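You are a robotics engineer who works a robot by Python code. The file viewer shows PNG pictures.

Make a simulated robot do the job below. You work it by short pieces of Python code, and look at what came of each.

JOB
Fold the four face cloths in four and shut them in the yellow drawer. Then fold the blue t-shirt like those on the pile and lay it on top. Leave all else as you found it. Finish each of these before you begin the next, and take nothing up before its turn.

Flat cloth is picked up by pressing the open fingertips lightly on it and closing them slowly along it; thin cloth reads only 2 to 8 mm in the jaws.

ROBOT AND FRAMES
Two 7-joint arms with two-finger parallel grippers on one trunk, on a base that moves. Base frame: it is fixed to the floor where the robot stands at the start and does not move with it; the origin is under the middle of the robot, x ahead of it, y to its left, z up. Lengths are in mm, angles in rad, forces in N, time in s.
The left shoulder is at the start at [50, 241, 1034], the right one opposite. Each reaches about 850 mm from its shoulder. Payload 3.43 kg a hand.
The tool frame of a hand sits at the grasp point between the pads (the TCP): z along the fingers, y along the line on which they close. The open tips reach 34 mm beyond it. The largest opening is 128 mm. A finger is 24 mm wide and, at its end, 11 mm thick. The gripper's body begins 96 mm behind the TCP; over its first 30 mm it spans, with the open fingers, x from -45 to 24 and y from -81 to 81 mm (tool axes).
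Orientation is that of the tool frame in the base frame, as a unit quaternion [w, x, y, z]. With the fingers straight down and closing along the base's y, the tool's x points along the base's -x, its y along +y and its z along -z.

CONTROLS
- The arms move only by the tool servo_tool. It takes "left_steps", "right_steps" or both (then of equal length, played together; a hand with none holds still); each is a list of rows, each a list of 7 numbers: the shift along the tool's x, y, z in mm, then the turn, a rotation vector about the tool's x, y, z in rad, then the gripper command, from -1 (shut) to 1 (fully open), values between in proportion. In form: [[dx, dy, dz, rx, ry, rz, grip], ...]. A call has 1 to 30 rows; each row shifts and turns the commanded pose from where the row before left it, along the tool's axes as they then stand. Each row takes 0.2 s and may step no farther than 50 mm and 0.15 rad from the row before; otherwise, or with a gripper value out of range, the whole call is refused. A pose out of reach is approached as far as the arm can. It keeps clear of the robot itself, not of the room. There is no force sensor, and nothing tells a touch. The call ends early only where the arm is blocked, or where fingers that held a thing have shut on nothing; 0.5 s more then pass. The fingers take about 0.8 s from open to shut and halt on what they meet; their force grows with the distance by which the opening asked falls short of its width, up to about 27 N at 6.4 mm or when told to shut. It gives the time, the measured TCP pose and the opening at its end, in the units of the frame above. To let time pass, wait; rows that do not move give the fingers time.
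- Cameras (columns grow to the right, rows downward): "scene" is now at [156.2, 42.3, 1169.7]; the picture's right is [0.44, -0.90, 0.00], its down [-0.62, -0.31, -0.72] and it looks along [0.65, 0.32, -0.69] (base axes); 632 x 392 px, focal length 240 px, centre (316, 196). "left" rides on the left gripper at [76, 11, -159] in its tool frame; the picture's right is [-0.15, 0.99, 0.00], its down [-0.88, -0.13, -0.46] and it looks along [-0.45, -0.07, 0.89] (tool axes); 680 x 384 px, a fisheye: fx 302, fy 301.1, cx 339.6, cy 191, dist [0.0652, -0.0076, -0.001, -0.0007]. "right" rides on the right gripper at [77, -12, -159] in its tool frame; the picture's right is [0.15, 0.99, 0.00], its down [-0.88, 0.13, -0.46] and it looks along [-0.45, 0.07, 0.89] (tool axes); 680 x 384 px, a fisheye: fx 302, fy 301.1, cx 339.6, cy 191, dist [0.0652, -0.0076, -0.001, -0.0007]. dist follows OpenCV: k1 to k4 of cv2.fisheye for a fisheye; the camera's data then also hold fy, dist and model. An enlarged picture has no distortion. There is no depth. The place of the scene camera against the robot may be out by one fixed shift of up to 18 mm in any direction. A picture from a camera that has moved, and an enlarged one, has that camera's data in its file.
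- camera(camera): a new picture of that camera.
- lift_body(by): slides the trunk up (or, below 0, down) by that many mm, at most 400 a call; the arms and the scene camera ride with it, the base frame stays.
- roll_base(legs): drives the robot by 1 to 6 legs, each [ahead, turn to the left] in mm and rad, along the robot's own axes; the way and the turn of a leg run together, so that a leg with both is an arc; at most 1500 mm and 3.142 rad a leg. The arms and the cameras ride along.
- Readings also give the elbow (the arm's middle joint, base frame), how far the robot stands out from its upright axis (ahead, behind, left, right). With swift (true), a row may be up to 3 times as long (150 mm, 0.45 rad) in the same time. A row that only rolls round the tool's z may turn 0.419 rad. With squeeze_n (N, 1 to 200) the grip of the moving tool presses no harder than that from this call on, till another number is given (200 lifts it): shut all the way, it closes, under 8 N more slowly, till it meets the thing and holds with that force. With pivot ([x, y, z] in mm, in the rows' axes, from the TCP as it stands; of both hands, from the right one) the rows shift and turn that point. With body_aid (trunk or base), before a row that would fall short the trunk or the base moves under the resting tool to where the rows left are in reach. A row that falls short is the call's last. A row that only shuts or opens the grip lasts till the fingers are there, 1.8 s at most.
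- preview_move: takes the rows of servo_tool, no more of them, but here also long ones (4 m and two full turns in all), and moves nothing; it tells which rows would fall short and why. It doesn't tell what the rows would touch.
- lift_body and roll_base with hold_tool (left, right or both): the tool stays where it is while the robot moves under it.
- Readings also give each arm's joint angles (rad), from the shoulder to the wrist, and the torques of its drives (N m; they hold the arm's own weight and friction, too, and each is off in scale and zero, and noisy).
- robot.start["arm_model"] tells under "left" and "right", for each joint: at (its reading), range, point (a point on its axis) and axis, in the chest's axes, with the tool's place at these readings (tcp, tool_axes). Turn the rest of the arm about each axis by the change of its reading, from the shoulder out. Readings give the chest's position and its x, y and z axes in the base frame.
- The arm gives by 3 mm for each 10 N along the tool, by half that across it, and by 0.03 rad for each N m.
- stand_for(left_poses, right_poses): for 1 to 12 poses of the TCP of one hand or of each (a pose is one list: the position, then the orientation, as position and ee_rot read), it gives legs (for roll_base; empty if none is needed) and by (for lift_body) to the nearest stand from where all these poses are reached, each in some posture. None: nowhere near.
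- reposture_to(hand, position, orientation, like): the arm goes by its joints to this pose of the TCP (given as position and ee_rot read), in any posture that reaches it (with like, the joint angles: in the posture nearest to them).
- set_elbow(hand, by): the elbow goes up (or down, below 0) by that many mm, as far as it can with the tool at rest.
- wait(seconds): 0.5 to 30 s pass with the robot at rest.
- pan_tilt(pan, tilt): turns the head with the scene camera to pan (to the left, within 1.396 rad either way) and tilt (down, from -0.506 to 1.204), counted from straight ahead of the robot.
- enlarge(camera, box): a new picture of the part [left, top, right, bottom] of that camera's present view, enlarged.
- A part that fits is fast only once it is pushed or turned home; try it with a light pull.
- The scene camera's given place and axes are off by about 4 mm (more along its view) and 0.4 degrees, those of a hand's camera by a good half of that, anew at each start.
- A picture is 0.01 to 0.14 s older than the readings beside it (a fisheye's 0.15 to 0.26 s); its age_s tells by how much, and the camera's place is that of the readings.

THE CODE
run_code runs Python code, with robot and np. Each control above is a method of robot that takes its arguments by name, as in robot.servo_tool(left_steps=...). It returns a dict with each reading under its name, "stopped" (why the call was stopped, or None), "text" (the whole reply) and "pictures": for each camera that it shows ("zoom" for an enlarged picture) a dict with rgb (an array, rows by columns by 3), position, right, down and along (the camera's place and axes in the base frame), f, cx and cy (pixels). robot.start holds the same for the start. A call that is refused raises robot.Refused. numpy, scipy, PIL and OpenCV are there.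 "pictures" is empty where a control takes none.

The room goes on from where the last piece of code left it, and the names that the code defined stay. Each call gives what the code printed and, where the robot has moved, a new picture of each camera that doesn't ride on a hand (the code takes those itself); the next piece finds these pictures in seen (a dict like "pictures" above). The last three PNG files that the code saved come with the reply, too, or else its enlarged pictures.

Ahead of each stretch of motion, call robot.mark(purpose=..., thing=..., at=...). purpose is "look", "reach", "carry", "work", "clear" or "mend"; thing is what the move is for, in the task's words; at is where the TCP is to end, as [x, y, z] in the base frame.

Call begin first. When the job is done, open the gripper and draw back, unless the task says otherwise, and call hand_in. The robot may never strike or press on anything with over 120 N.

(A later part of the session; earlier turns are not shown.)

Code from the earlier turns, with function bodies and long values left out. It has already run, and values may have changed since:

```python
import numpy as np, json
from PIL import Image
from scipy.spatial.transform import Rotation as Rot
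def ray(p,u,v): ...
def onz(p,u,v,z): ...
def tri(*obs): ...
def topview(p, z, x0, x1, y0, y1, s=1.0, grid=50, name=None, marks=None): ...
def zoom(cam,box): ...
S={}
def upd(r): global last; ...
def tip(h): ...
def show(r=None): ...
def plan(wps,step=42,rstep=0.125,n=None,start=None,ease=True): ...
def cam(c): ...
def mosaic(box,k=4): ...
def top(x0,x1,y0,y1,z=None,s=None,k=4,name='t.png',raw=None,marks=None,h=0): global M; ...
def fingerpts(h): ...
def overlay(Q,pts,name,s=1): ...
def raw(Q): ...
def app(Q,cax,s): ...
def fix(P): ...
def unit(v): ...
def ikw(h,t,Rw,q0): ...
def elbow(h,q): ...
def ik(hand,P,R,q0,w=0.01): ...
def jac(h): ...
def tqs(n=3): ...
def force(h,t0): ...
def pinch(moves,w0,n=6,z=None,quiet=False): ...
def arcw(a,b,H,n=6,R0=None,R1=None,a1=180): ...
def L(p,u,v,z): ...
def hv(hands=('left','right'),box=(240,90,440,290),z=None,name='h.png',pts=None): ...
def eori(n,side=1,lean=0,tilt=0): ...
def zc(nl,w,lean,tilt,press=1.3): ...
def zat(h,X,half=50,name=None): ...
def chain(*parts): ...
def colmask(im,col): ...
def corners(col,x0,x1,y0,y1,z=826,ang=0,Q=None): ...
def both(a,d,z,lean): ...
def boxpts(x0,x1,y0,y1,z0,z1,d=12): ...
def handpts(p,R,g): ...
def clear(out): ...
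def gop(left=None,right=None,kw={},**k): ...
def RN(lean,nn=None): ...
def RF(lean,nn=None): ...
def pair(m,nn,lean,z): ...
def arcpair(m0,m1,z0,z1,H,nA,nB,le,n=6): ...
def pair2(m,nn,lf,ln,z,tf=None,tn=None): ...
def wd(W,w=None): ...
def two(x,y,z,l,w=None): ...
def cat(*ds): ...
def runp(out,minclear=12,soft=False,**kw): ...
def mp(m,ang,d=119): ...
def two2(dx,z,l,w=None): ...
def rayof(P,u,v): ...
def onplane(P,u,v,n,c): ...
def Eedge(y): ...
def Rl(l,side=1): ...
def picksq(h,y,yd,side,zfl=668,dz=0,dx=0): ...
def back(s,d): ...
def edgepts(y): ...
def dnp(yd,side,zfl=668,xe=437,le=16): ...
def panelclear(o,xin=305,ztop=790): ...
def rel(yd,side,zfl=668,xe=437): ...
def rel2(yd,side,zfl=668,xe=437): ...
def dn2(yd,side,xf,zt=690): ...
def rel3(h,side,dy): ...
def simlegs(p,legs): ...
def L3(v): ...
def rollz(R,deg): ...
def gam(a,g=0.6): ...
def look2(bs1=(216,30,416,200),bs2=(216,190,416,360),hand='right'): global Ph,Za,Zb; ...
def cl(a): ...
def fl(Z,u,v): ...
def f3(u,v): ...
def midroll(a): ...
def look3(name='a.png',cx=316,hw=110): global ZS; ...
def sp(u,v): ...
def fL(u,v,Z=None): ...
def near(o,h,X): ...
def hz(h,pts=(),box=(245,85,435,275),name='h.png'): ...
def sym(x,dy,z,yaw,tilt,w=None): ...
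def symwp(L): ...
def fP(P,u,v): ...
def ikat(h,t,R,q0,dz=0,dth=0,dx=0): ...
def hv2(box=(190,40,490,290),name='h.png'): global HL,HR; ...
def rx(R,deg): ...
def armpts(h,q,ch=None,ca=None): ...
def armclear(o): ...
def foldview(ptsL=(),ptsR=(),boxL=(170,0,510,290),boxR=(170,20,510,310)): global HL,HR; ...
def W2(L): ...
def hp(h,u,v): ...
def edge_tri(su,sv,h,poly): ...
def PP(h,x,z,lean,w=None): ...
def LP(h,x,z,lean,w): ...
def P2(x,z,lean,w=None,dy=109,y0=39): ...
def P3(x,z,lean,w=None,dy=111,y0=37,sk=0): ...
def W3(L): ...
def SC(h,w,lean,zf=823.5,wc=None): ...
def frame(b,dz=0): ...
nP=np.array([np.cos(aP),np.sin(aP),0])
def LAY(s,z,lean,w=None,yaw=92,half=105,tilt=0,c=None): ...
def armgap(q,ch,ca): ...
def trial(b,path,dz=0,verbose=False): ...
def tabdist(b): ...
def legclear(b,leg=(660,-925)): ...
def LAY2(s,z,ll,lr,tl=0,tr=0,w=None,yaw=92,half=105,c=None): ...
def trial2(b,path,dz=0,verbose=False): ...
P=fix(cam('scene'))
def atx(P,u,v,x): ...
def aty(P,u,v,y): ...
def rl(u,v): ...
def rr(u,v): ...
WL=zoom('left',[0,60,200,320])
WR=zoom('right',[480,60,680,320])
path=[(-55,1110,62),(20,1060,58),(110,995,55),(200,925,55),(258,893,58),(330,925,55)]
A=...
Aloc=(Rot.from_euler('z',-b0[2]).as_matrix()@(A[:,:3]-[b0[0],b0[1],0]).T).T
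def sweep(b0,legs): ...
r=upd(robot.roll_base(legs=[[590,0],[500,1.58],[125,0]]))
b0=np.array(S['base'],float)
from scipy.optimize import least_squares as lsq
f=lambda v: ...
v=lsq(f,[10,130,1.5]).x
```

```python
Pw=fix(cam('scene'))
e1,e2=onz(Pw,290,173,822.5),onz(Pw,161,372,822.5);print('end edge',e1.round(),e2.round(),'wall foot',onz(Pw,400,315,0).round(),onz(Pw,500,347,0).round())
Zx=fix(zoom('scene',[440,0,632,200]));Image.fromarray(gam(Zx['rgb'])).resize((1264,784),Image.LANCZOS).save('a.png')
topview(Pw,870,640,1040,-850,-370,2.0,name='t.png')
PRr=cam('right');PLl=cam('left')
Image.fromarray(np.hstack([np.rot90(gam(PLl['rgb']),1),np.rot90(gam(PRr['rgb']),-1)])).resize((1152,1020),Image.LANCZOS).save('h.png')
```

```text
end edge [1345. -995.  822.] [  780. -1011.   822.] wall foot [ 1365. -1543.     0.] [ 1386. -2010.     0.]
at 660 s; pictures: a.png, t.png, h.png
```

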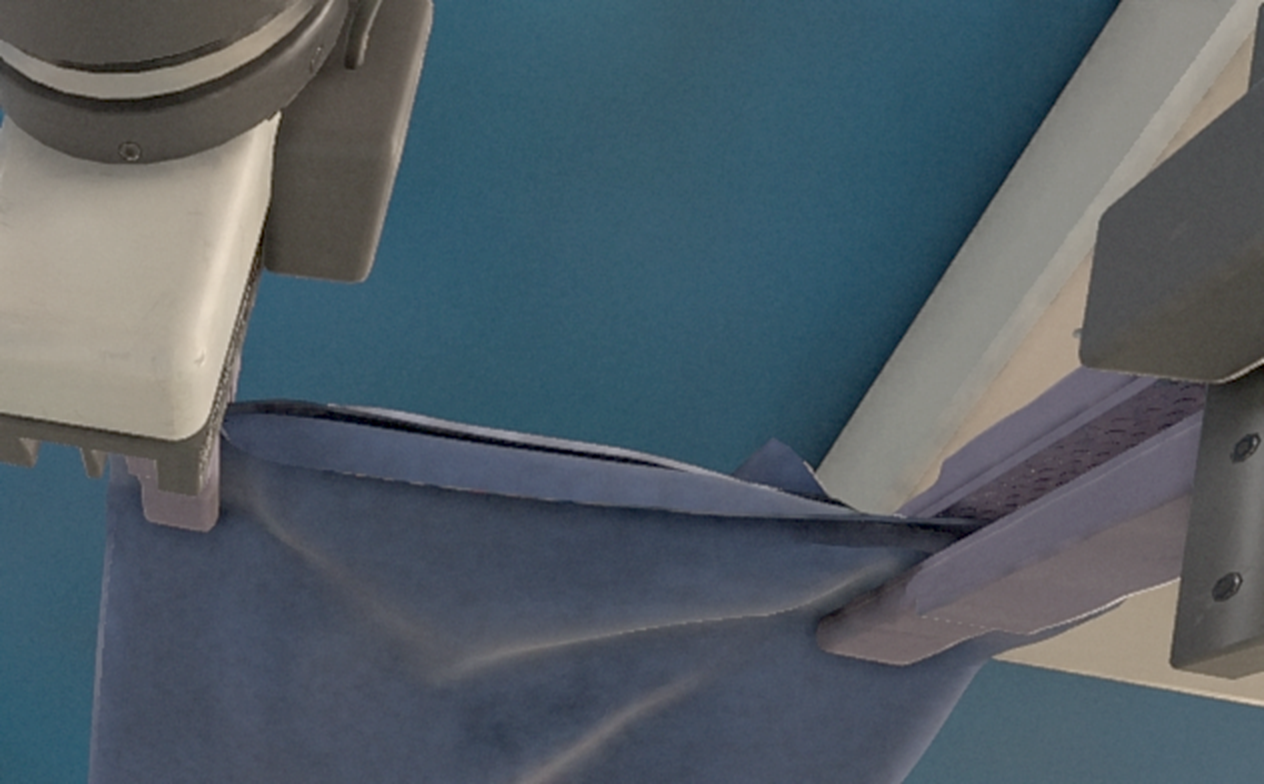

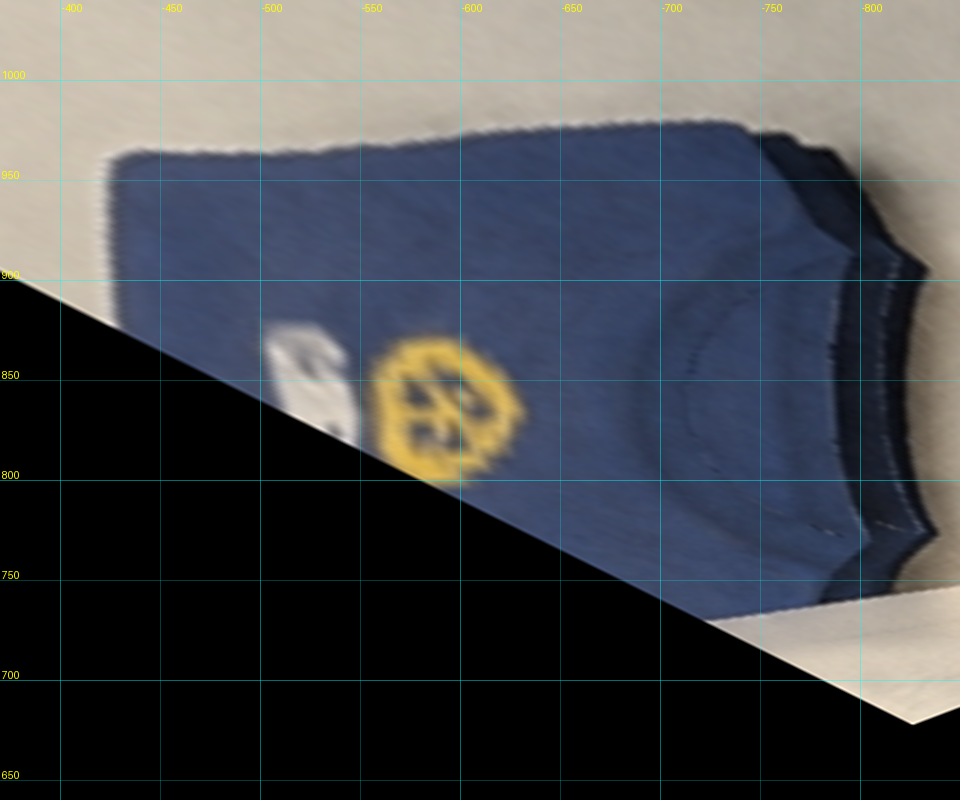

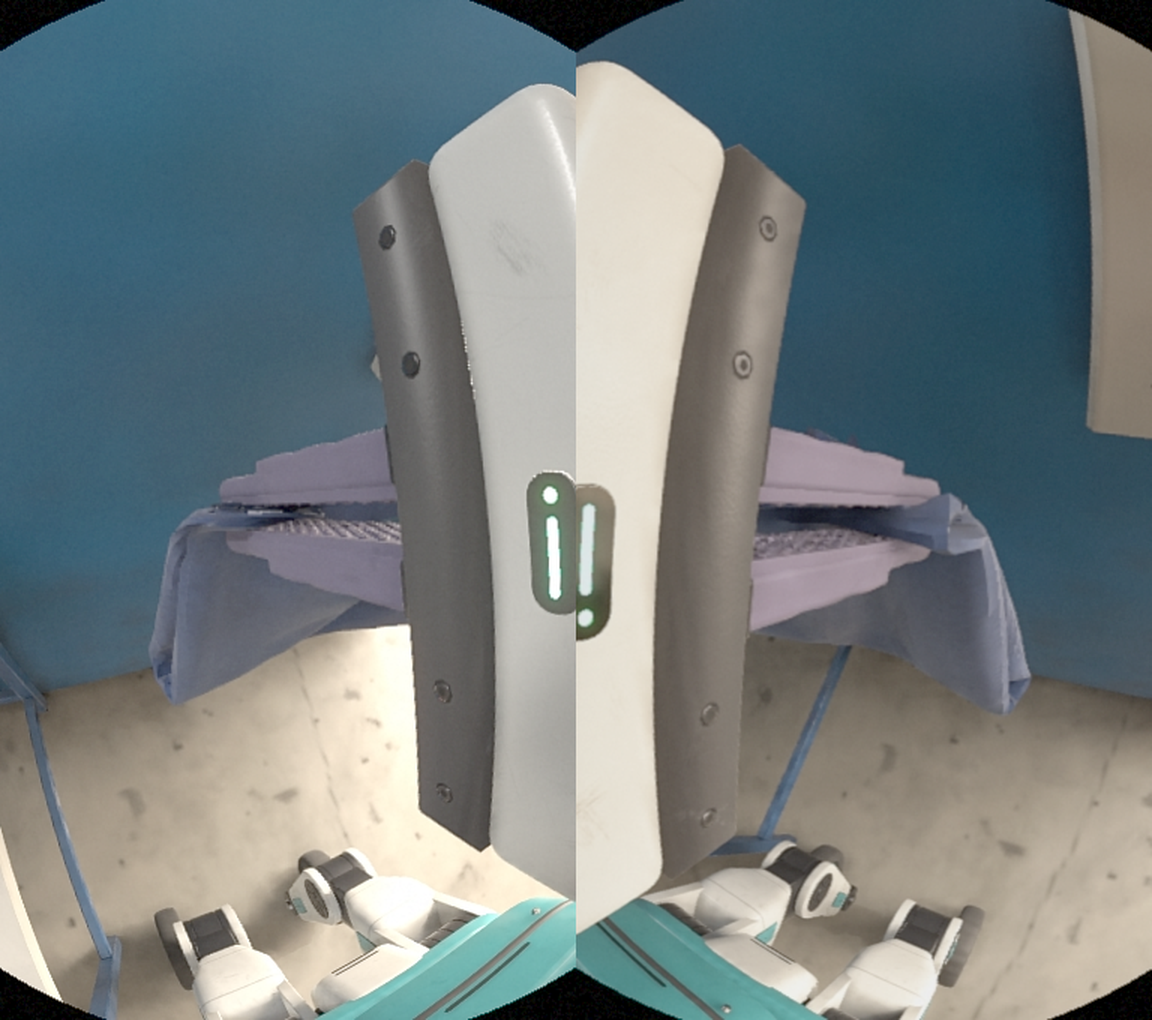

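```python
def xy(a,b):
    (o1,d1),(o2,d2)=ray(*a),ray(*b);t=np.linalg.solve(np.c_[d1[:2],-d2[:2]],(o2-o1)[:2]);return (o1+t[0]*d1).round()
print('wall corner',tri((P,302/2,80/2),(Zx,817/2,470/2)))
print('front edge',xy((P,330/2,84/2),(Zx,1075/2,270/2)),xy((P,330/2,84/2),(Zx,1100/2,270/2)))
print(sweep(np.array(S['base'],float),[[126,1.519]]))
```

```text
wall corner (array([ 1423.5, -1541.1,  1057.7]), [13.0, 13.0])
front edge [ 1325. -1536.  1048.] [ 1343. -1552.  1043.]
(array([  739.67, -1250.24,     1.53]), 50, 85, 243)
at 660 s; pictures: none, as the robot has not moved
```

```python
r=upd(robot.roll_base(legs=[[126,1.519]]));show(r)
upd(robot.pan_tilt(pan=-0.12,tilt=0.72))
Pv=fix(cam('scene'));Image.fromarray(gam(Pv['rgb'])).resize((1264,784),Image.LANCZOS).save('s.png')
hv2((120,0,560,384))
```

```text
t 667.8 stopped stopped in leg 1: the robot was blocked (the scanner: something stands in the base's way); the commanded pose is now the measured one base [737.7, -1271.2, 1.25] chest z 1217.2
  left tip [ 797.1 -809.8 1165.6] z [ 0.18  0.55 -0.82] y [0.25 0.78 0.58] w 8.5 el [ 474. -860. 1319.] q [ 1.92  0.52 -1.33  2.08  1.43 -1.78 -0.04]
  right tip [ 995.5 -875.5 1165. ] z [ 0.18  0.55 -0.82] y [-0.26 -0.78 -0.58] w 10.7 el [ 1219. -1126.  1308.] q [ 1.91  0.65 -1.3   2.15  1.44 -1.77 -0.12]
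at 669 s; pictures: scene, s.png, h.png
```

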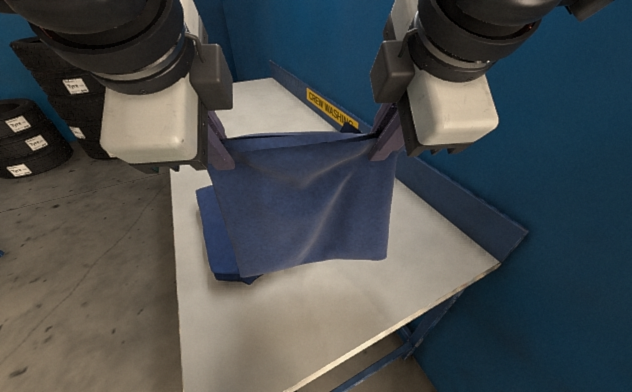

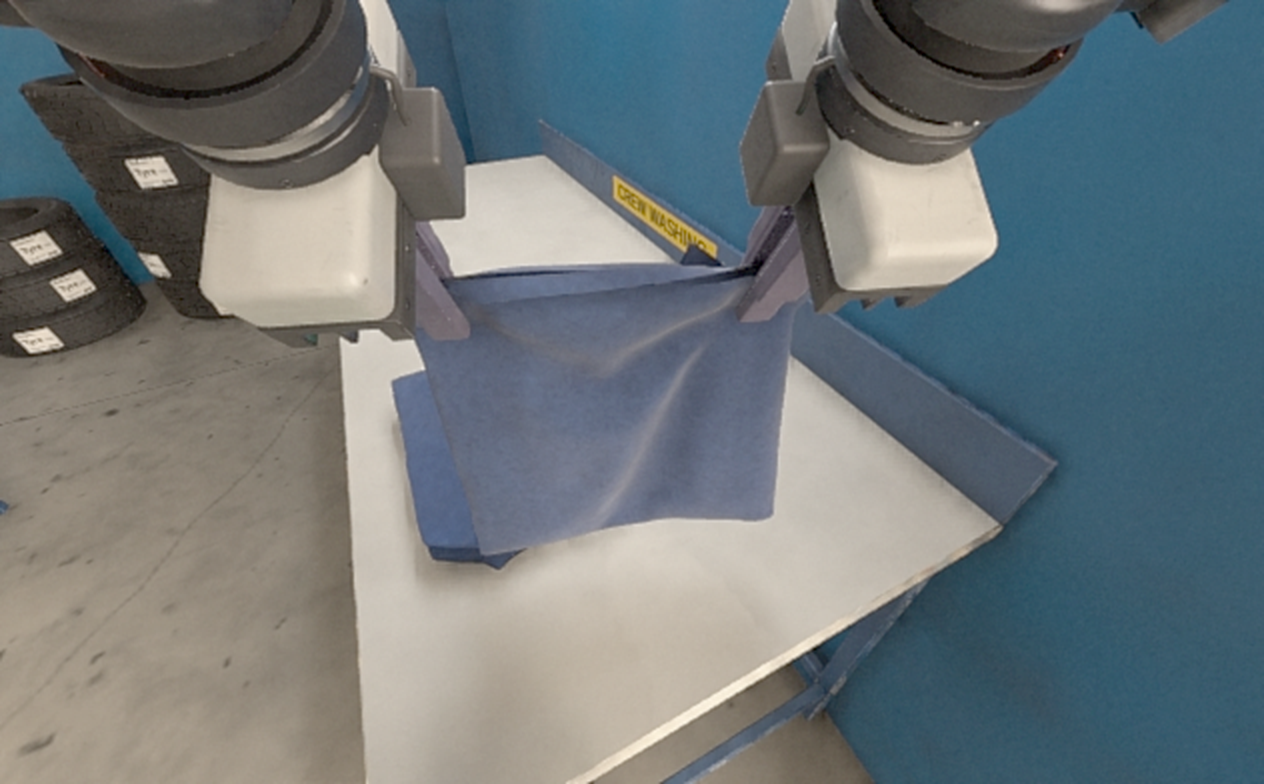

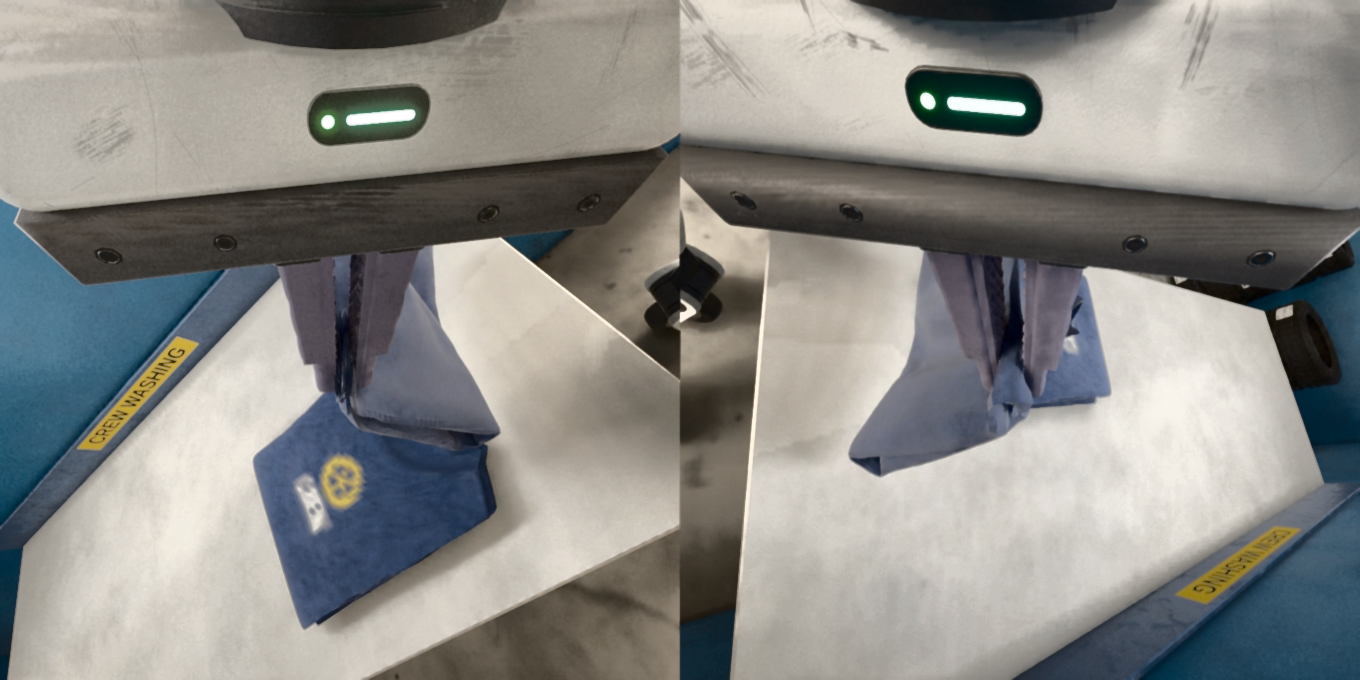

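```python
for th in (80,84,87):
  for tl in (0,8):
    path=[(-50,1100,70,62,tl,0),(20,1055,64,60,tl,0),(110,995,58,58,tl/2,0),(200,925,56,56,0,0),(258,893,58,58,0,0),(330,925,55,55,0,0)]
    print(th,tl,trial2((738,-1271,np.radians(th)),path))
print(trial2((738,-1271,np.radians(85)),path,verbose=True))
print(sweep(np.array(S['base'],float),[[0,0.23]]))
```

```text
80 0 (36, 101)
80 8 (36, 101)
84 0 (16, 101)
84 8 (16, 101)
87 0 (2, 101)
87 8 (2, 101)
0 [ 1.86  0.56 -1.43  1.92  1.16 -1.58 -0.22] [ 1.85  0.59 -1.41  1.88  1.19 -1.57 -0.33] 0.0 110 el [ 374. -930. 1298.] [ 1157. -1001.  1294.] wr [377. 102. 143.] [ 390. -117.  149.]
1 [ 1.79  0.49 -1.51  1.66  0.94 -1.35 -0.32] [ 1.79  0.51 -1.47  1.56  1.04 -1.32 -0.53] 0.0 120 el [ 396. -917. 1281.] [1138. -983. 1279.] wr [453. 101. 112.] [ 478. -127.  127.]
2 [ 1.72  0.35 -1.56  1.29  0.77 -1.07 -0.38] [ 1.72  0.35 -1.49  1.11  0.99 -1.02 -0.75] 0.1 129 el [ 437. -901. 1262.] [1093. -958. 1264.] wr [534.  98.  77.] [ 569. -138.  102.]
3 [ 1.55  0.07 -1.63  0.66  0.56 -0.62 -0.36] [ 1.57 -0.08 -1.34  0.15  1.16 -0.52 -1.37] 11.0 140 el [ 523. -893. 1208.] [ 963. -934. 1220.] wr [621.  95. -26.] [ 655. -151.    8.]
4 [ 1.52  0.26 -1.65  1.13  0.51 -0.87 -0.2 ] [ 1.42  0.33 -1.36  0.99  0.69 -0.77 -0.77] 11.0 138 el [ 465. -894. 1201.] [1086. -955. 1177.] wr [563.  87. -45.] [ 599. -158.  -27.]
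5 [ 1.47  0.33 -1.68  1.47  0.46 -1.17 -0.03] [ 1.26  0.56 -1.36  1.48  0.48 -0.93 -0.51] 11.0 120 el [ 445. -898. 1185.] [1150. -996. 1138.] wr [487.  59. -79.] [ 514. -168.  -79.]
6 [ 1.35  0.31 -1.76  1.68  0.34 -1.43  0.18] [ 1.08  0.72 -1.39  1.8   0.27 -1.02 -0.33] 11.0 101 el [ 450. -904. 1148.] [ 1187. -1042.  1104.] wr [ 405.   30. -141.] [ 430. -178. -141.]
7 [ 1.27  0.29 -1.84  1.82  0.2  -1.57  0.31] [ 0.93  0.81 -1.42  1.97  0.04 -1.06 -0.18] 11.0 101 el [ 454. -911. 1121.] [ 1205. -1078.  1083.] wr [ 342.   23. -181.] [ 367. -186. -181.]
8 [ 1.28  0.27 -1.79  2.06  0.28 -1.81  0.34] [ 0.93  0.94 -1.42  2.28  0.12 -1.25 -0.19] 11.0 101 el [ 460. -908. 1125.] [ 1231. -1103.  1101.] wr [ 278.   15. -137.] [ 304. -194. -137.]
(11, 101)
(array([  737.7 , -1271.2 ,     1.48]), 284, 95, 264)
at 669 s; pictures: none, as the robot has not moved
```

```python
r=upd(robot.roll_base(legs=[[0,0.29]]));show(r)
Pv=fix(cam('scene'));Image.fromarray(gam(Pv['rgb'])).resize((1264,784),Image.LANCZOS).save('s.png')
hv2((120,0,560,384))
```

```text
t 670.8 stopped None base [733.1, -1272.6, 1.538] chest z 1217.2
  left tip [ 662.8 -810.7 1165.1] z [ 0.01  0.58 -0.82] y [0.02 0.82 0.58] w 8.5 el [ 367. -951. 1318.] q [ 1.92  0.52 -1.33  2.08  1.42 -1.78 -0.04]
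  right tip [ 871.2 -817.8 1165.1] z [ 0.02  0.58 -0.82] y [-0.02 -0.82 -0.58] w 9.9 el [1157. -994. 1308.] q [ 1.91  0.65 -1.3   2.15  1.44 -1.77 -0.12]
at 671 s; pictures: scene, s.png, h.png
```

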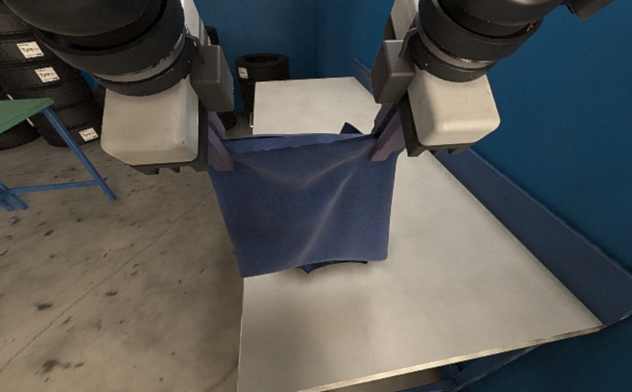

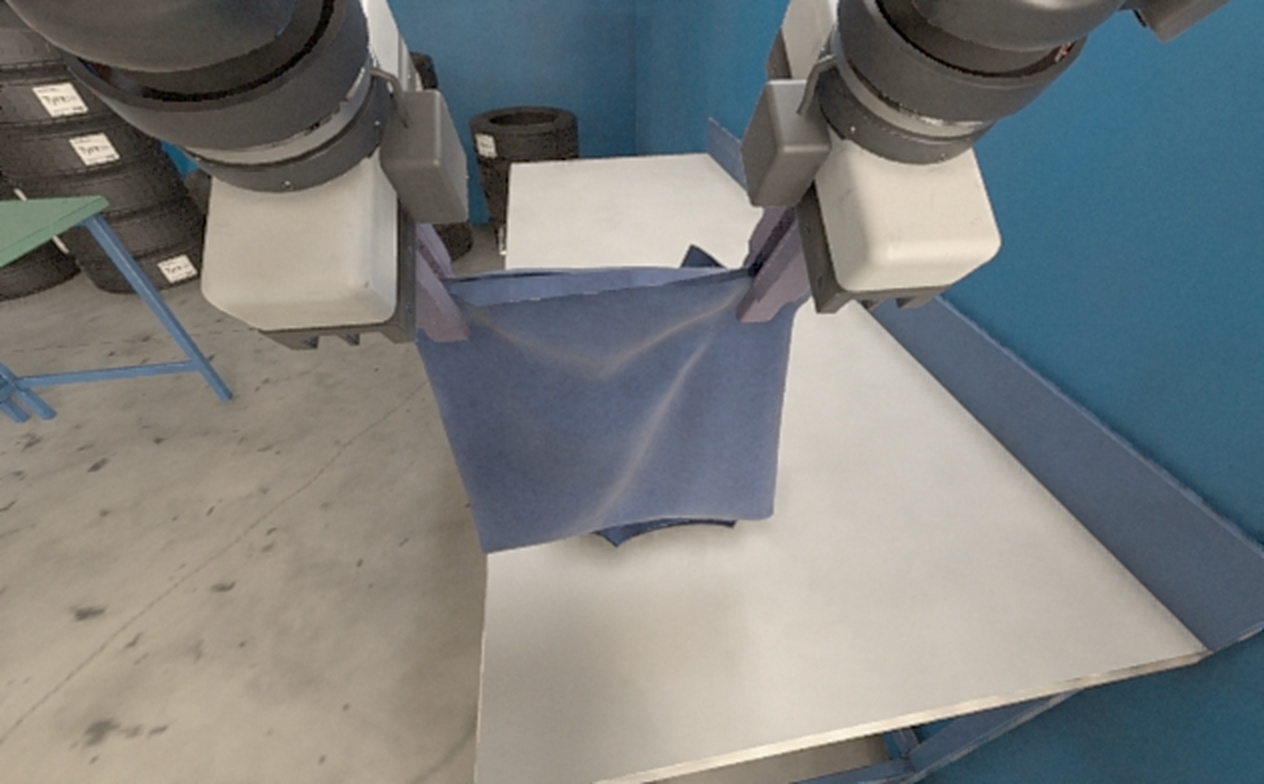

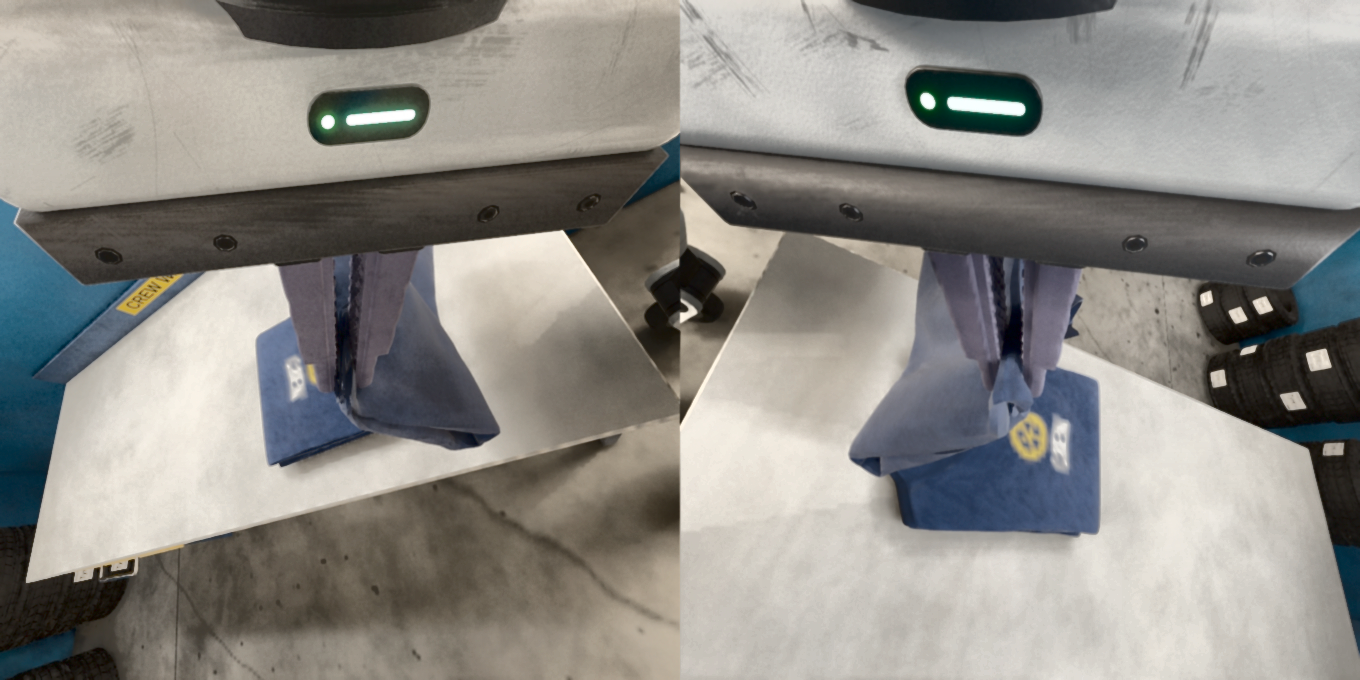

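```python
print('pile',[onz(*hp(h,u,v),868).round() for h,u,v in[('left',268,464),('left',256,340),('right',1098,530),('right',1097,380),('right',914,527)]])
def WL2(L):
    a=[LAY2(*l) for l in L];return {'left':[p[0] for p in a],'right':[p[1] for p in a]}
o=plan(WL2([(200,1160,48,48,0,0),(40,1150,62,60,0,0),(-40,1135,70,66,0,0)]),step=26)
runp(o)
Pv=fix(cam('scene'));Zv=zat('scene',[830,-480,960],75);Image.fromarray(cl(np.ascontiguousarray(gam(Zv['rgb'])))).resize((1264,784),Image.LANCZOS).save('s.png')
hv2((120,0,560,384))
```

```text
pile [array([ 697., -445.,  868.]), array([ 959., -434.,  868.]), array([ 961., -433.,  868.]), array([ 695., -445.,  868.]), array([ 981., -752.,  868.])]
clear (79, 0, 1101)
t 676.7 stopped None base [733.1, -1272.6, 1.538] chest z 1217.8
  left tip [ 723.5 -403.6 1135. ] z [-0.03  0.94 -0.34] y [-0.02  0.34  0.94] w 8.3 el [ 579. -916. 1227.] q [ 1.61 -0.18 -1.66  0.39  0.65 -0.71 -0.43]
  right tip [ 933.7 -396.1 1134.8] z [-0.03  0.91 -0.41] y [ 0.02 -0.41 -0.91] w 9.6 el [1040. -926. 1220.] q [ 1.57  0.24 -1.41  0.67  0.87 -0.62 -0.93]
  rows 20 err {'left': array([-0.3,  0.1,  0.1]), 'right': array([ 0.3,  0.3, -0.1])}
at 678 s; pictures: scene, s.png, h.png
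```

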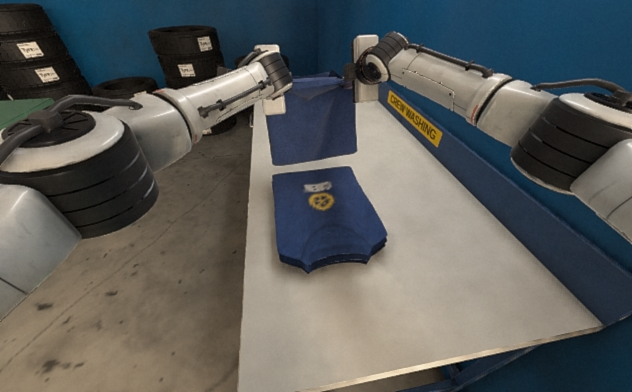

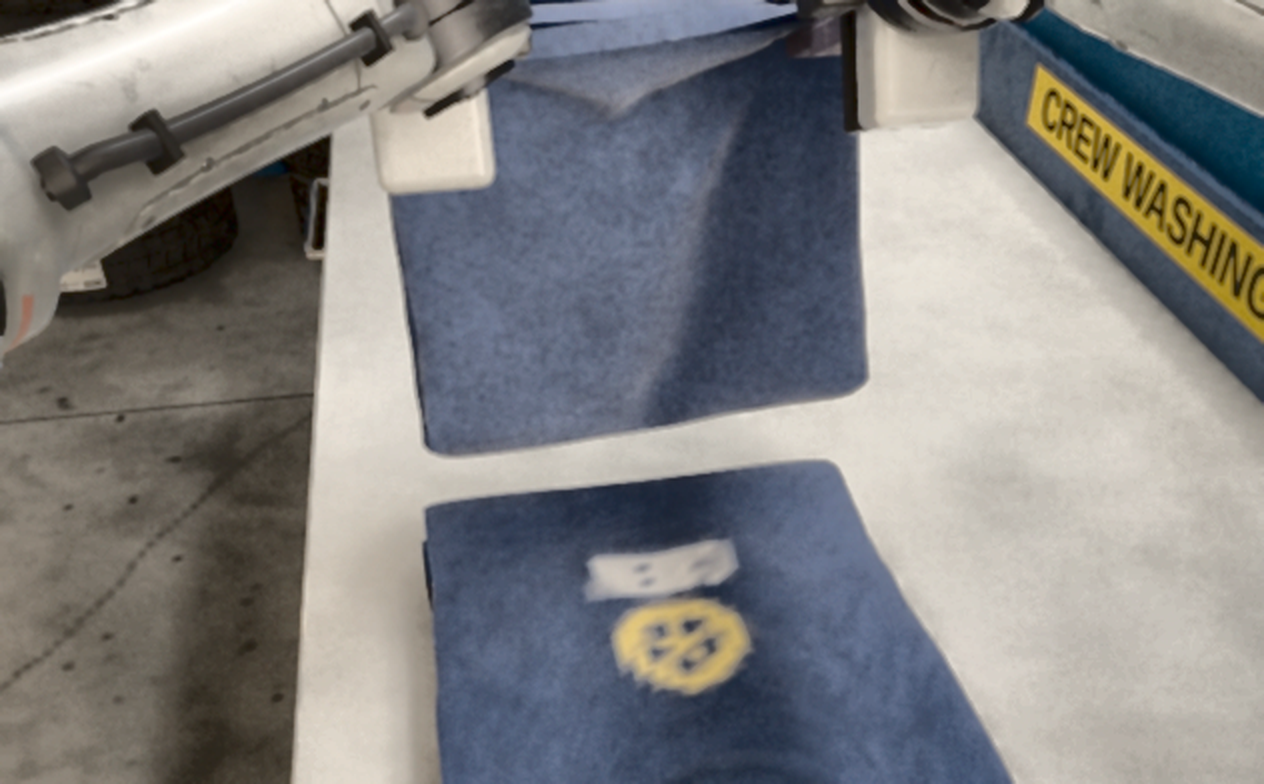

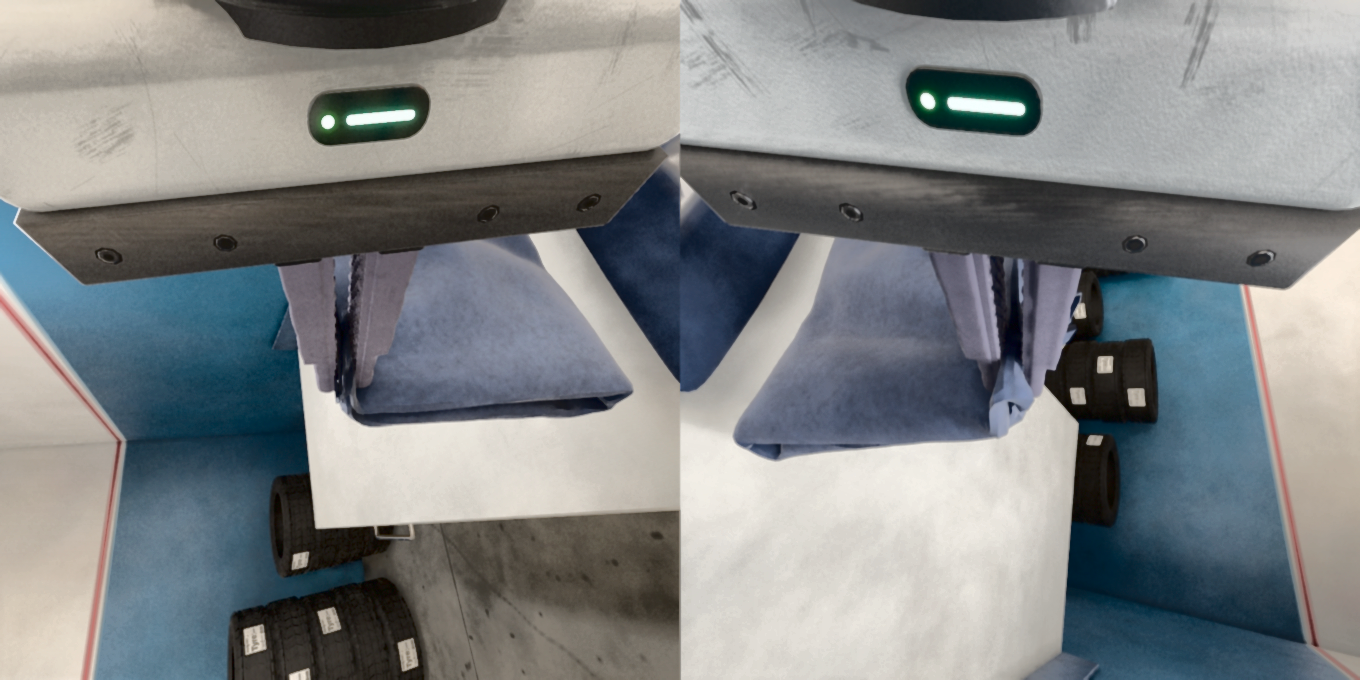

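```python
sc=Zv['rgb'].shape[1]/1264
print('L',tri((Zv,429*sc,450*sc),hp('left',632,392)),'R',tri((Zv,864*sc,387*sc),hp('right',735,437)))
Z2=Zv
for su,sv in[(530,445),(640,428),(750,408)]:
    print(edge_tri(su,sv,'left',[(632,392),(590,328),(560,290),(540,258),(528,237)]),edge_tri(su,sv,'right',[(735,437),(770,380),(808,318),(822,275),(835,238)]))
print('pile far corners',onz(Zv,427*sc,508*sc,870).round(),onz(Zv,833*sc,463*sc,870).round())
```

```text
L (array([ 702.9, -420.2,  893.9]), [0.5, 0.5]) R (array([ 990.5, -414.5,  910.9]), [0.9, 0.9])
(array([ 768.3, -407.9,  883.1]), 0.6) (array([ 768.8, -412.8,  886. ]), 1.0)
(array([ 843.9, -395.5,  881.3]), 0.2) (array([ 843.2, -399.9,  884.1]), 0.0)
(array([ 916. , -377.1,  868.4]), 23.6) (array([ 917.6, -403. ,  894.3]), 0.2)
pile far corners [ 699. -450.  870.] [ 967. -441.  870.]
at 678 s; pictures: none, as the robot has not moved
```

```python
def LAY3(s,z,ll,lr,ds=0,dz=0,w=None,dx=0):
    a,b=LAY2(s,z,ll,lr,0,0,w)
    return (a[0]+[dx,0,0],a[1],w),(b[0]-ds*nP+[dx,0,dz],b[1],w)
def WL3(L):
    a=[LAY3(*l) for l in L];return {'left':[p[0] for p in a],'right':[p[1] for p in a]}
o=plan(WL3([(-33,1113,70,66,0,-13),(10,1100,68,65,-2,-13),(60,1075,65,63,-5,-12),(125,1025,61,60,-8,-9),(188,964,58,58,-10,-6)]),step=20)
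runp(o)
Zv=zat('scene',[830,-540,900],75);Image.fromarray(cl(np.ascontiguousarray(gam(Zv['rgb'])))).resize((1264,784),Image.LANCZOS).save('s.png')
hv2((120,0,560,384))
```

```text
clear (81, 6, 957)
t 682.0 stopped None base [733.1, -1272.6, 1.538] chest z 1216.6
  left tip [ 731.5 -631.3  964.2] z [-0.03  0.85 -0.53] y [-0.02  0.53  0.85] w 8.3 el [ 456. -908. 1192.] q [ 1.51  0.22 -1.84  1.64  0.44 -1.38  0.21]
  right tip [ 940.6 -613.5  958.3] z [-0.03  0.85 -0.53] y [ 0.02 -0.53 -0.85] w 9.6 el [ 1190. -1015.  1145.] q [ 1.25  0.79 -1.53  1.82  0.32 -1.01 -0.22]
  rows 18 err {'left': array([-0. ,  0.2,  0.1]), 'right': array([-0.7,  0.7,  0.4])}
at 682 s; pictures: scene, s.png, h.png
```

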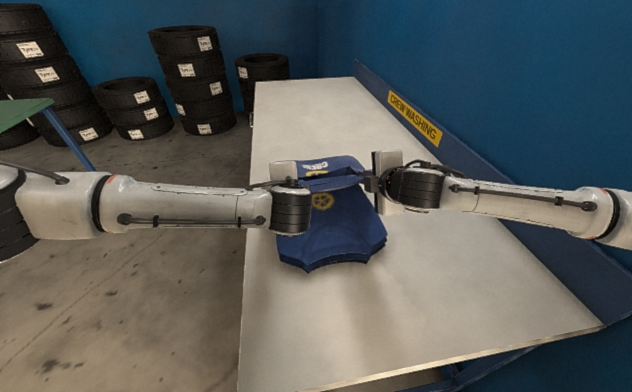

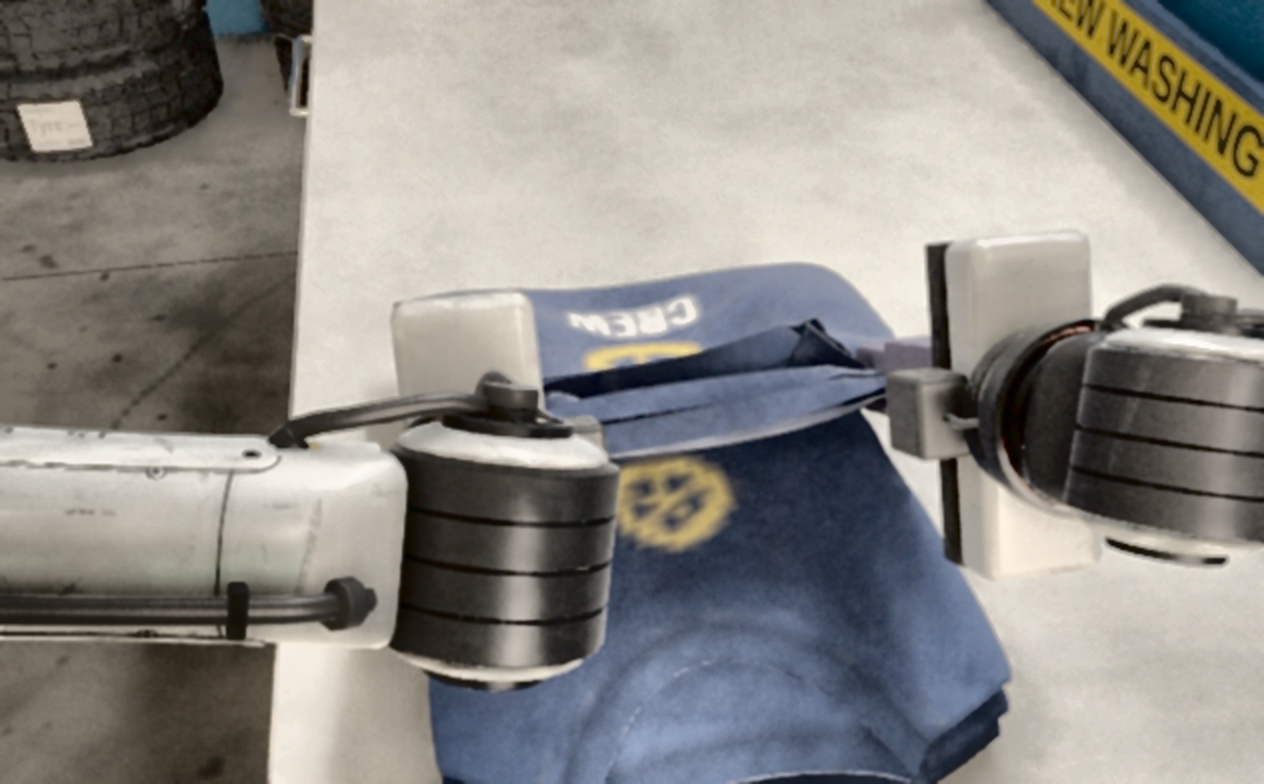

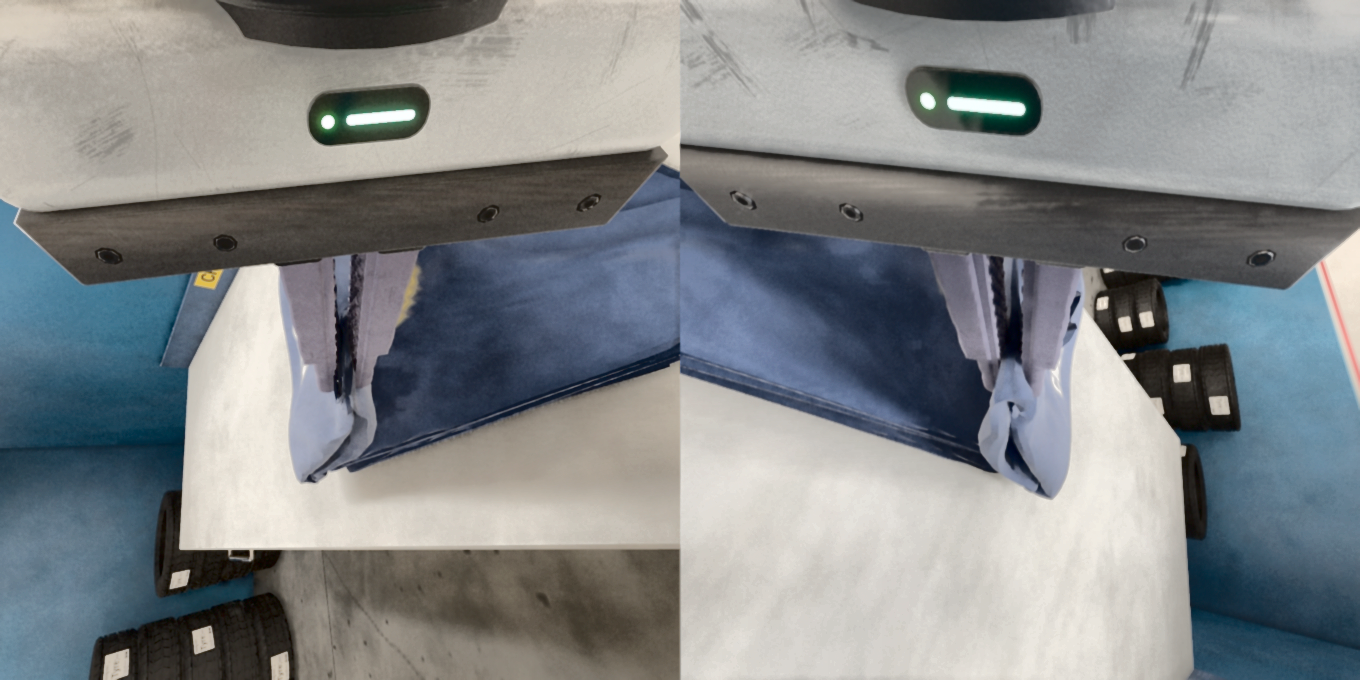

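```python
sc=Zv['rgb'].shape[1]/1264
for z in(880,895): print(z,[onz(Zv,u*sc,v*sc,z).round() for u,v in[(440,291),(560,289),(680,273),(800,263),(850,285)]])
for z in(868,878): print(z,'L',onz(*hp('left',303,483),z).round(),'R',onz(*hp('right',1052,498),z).round())
print('R tri',tri((Zv,838*sc,276*sc),hp('right',1055,497)))
print('pile near corners',onz(Zv,1008*sc,675*sc,868).round())
```

```text
880 [array([ 720., -381.,  880.]), array([ 800., -391.,  880.]), array([ 884., -384.,  880.]), array([ 968., -384.,  880.]), array([ 995., -417.,  880.])]
895 [array([ 721., -405.,  895.]), array([ 799., -415.,  895.]), array([ 879., -408.,  895.]), array([ 961., -408.,  895.]), array([ 987., -440.,  895.])]
868 L [ 689. -378.  868.] R [ 986. -380.  868.]
878 L [ 688. -397.  878.] R [ 988. -399.  878.]
R tri (array([ 987.3, -412.8,  886.8]), [1.5, 1.5])
pile near corners [ 981. -748.  868.]
at 682 s; pictures: none, as the robot has not moved
```

```python
o=plan(WL3([(228,930,59,59,-11,-3),(254,903,61,61,-11,0),(257,894,62,62,-11,0)]),step=16)
print(clear(o))
runp(o)
Zv=zat('scene',[830,-580,890],75);Image.fromarray(cl(np.ascontiguousarray(gam(Zv['rgb'])))).resize((1264,784),Image.LANCZOS).save('s.png')
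hv2((170,20,510,360))
topview(Zv,893,640,1040,-850,-370,2.0,name='t.png')
```

```text
(80, 0, 882)
clear (80, 0, 882)
t 684.9 stopped None base [733.1, -1272.6, 1.538] chest z 1216.9
  left tip [ 733.8 -700.2  893.6] z [-0.03  0.88 -0.47] y [-0.02  0.47  0.88] w 8.3 el [ 466. -915. 1141.] q [ 1.35  0.18 -1.99  1.76  0.2  -1.54  0.43]
  right tip [ 943.6 -682.2  894.7] z [-0.03  0.88 -0.47] y [ 0.01 -0.47 -0.89] w 9.8 el [ 1208. -1056.  1102.] q [ 1.    0.87 -1.57  1.98 -0.09 -1.05  0.01]
  rows 8 err {'left': array([-0.4,  0.3, -0.4]), 'right': array([ 0. , -0.1,  0.5])}
at 685 s; pictures: scene, s.png, h.png, t.png
```

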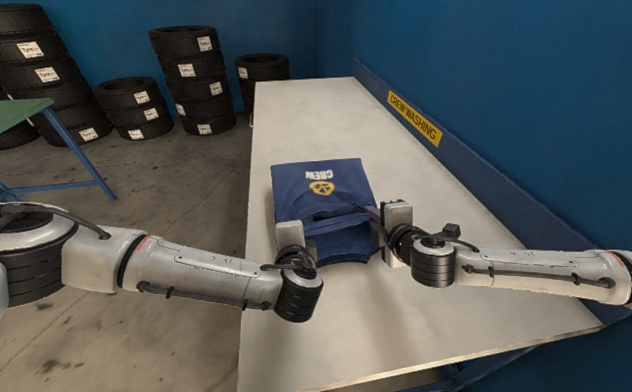

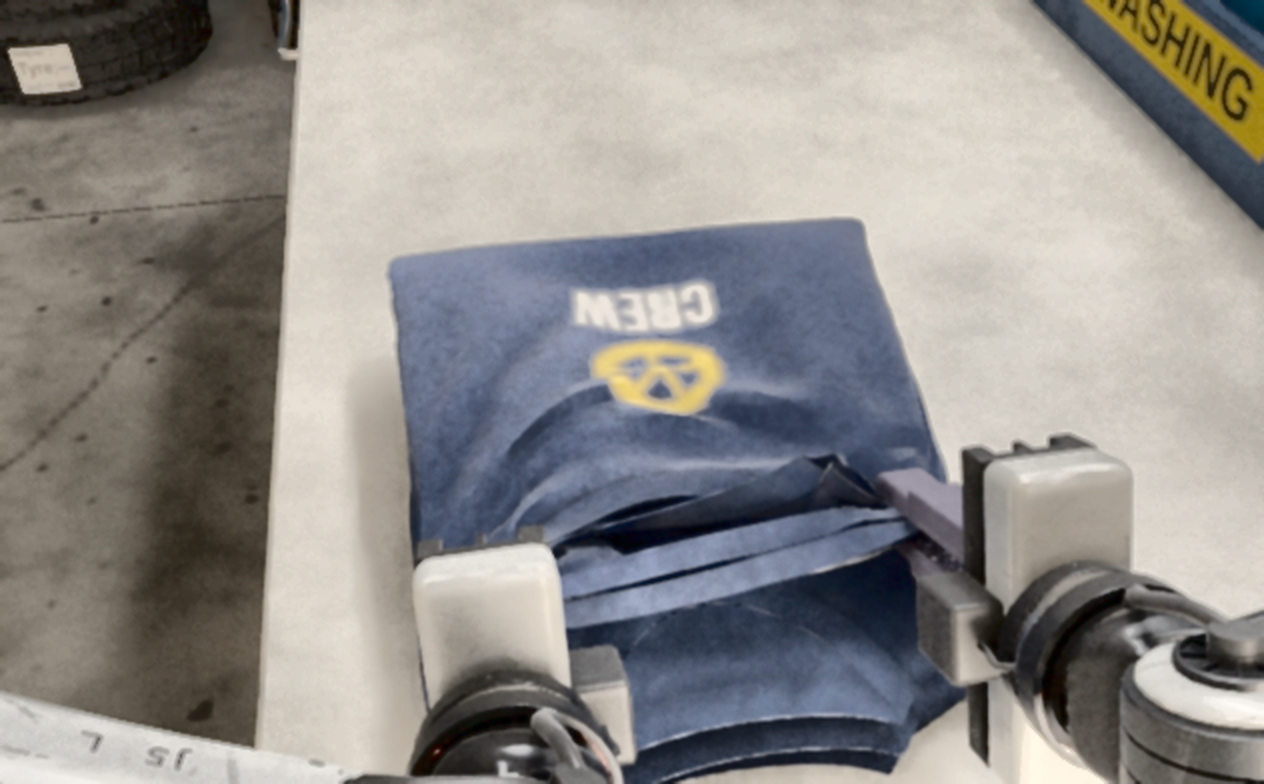

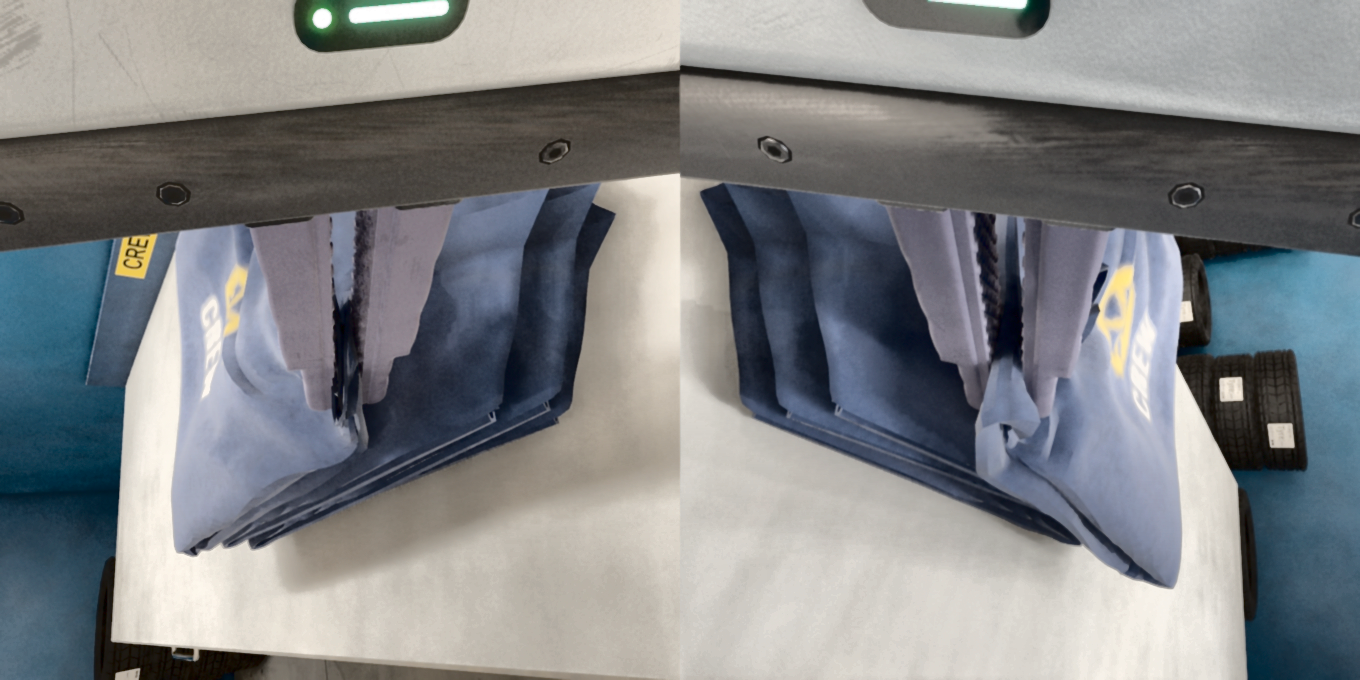

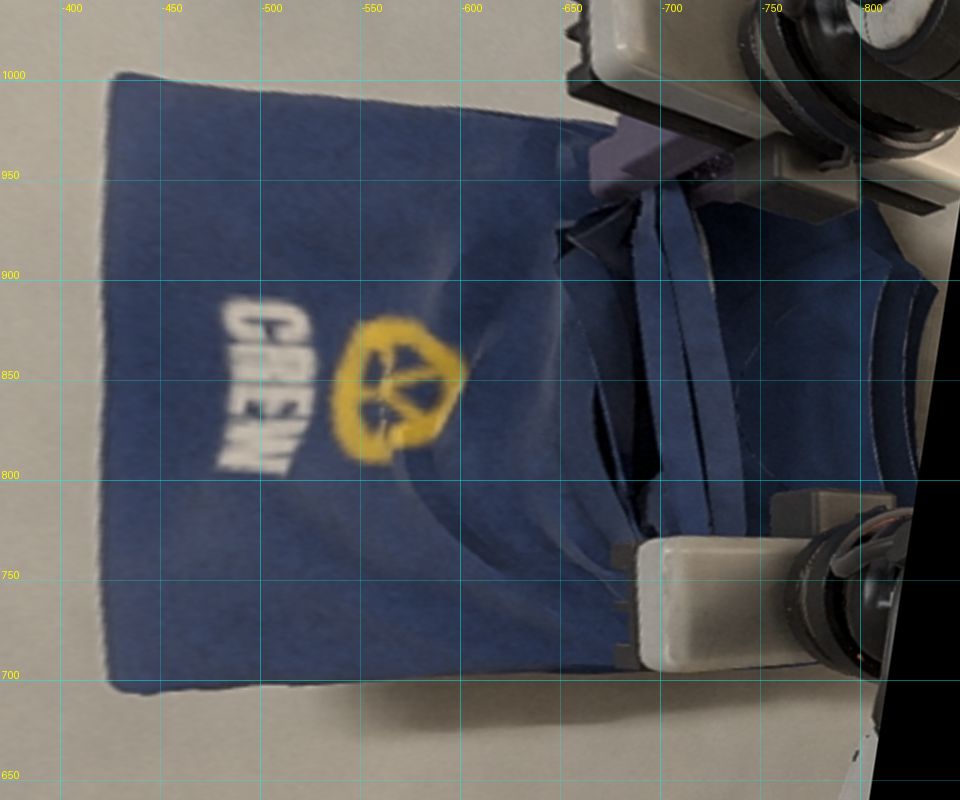

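```python
sc=Zv['rgb'].shape[1]/1264
print('L',tri((Zv,392*sc,263*sc),hp('left',176,547)),'R',tri((Zv,860*sc,222*sc),hp('right',1177,583)))
print('pile top shirt shoulder corners',onz(*hp('left',494,410),868).round(),onz(*hp('right',838,403),868).round(), tri((Zv,922*sc,640*sc),hp('right',838,403)))
Zc_=zat('scene',[840,-680,905],32);Image.fromarray(cl(np.ascontiguousarray(gam(Zc_['rgb'])))).resize((1264,784),Image.LANCZOS).save('a.png')
hv2((240,90,440,290))
```

```text
L (array([ 697.4, -454. ,  907.9]), [0.5, 0.5]) R (array([ 992.5, -460.6,  912.4]), [0.2, 0.2])
pile top shirt shoulder corners [ 705. -755.  868.] [ 978. -745.  868.] (array([ 961.6, -713.9,  821.1]), [5.2, 5.2])
at 685 s; pictures: a.png, h.png
```

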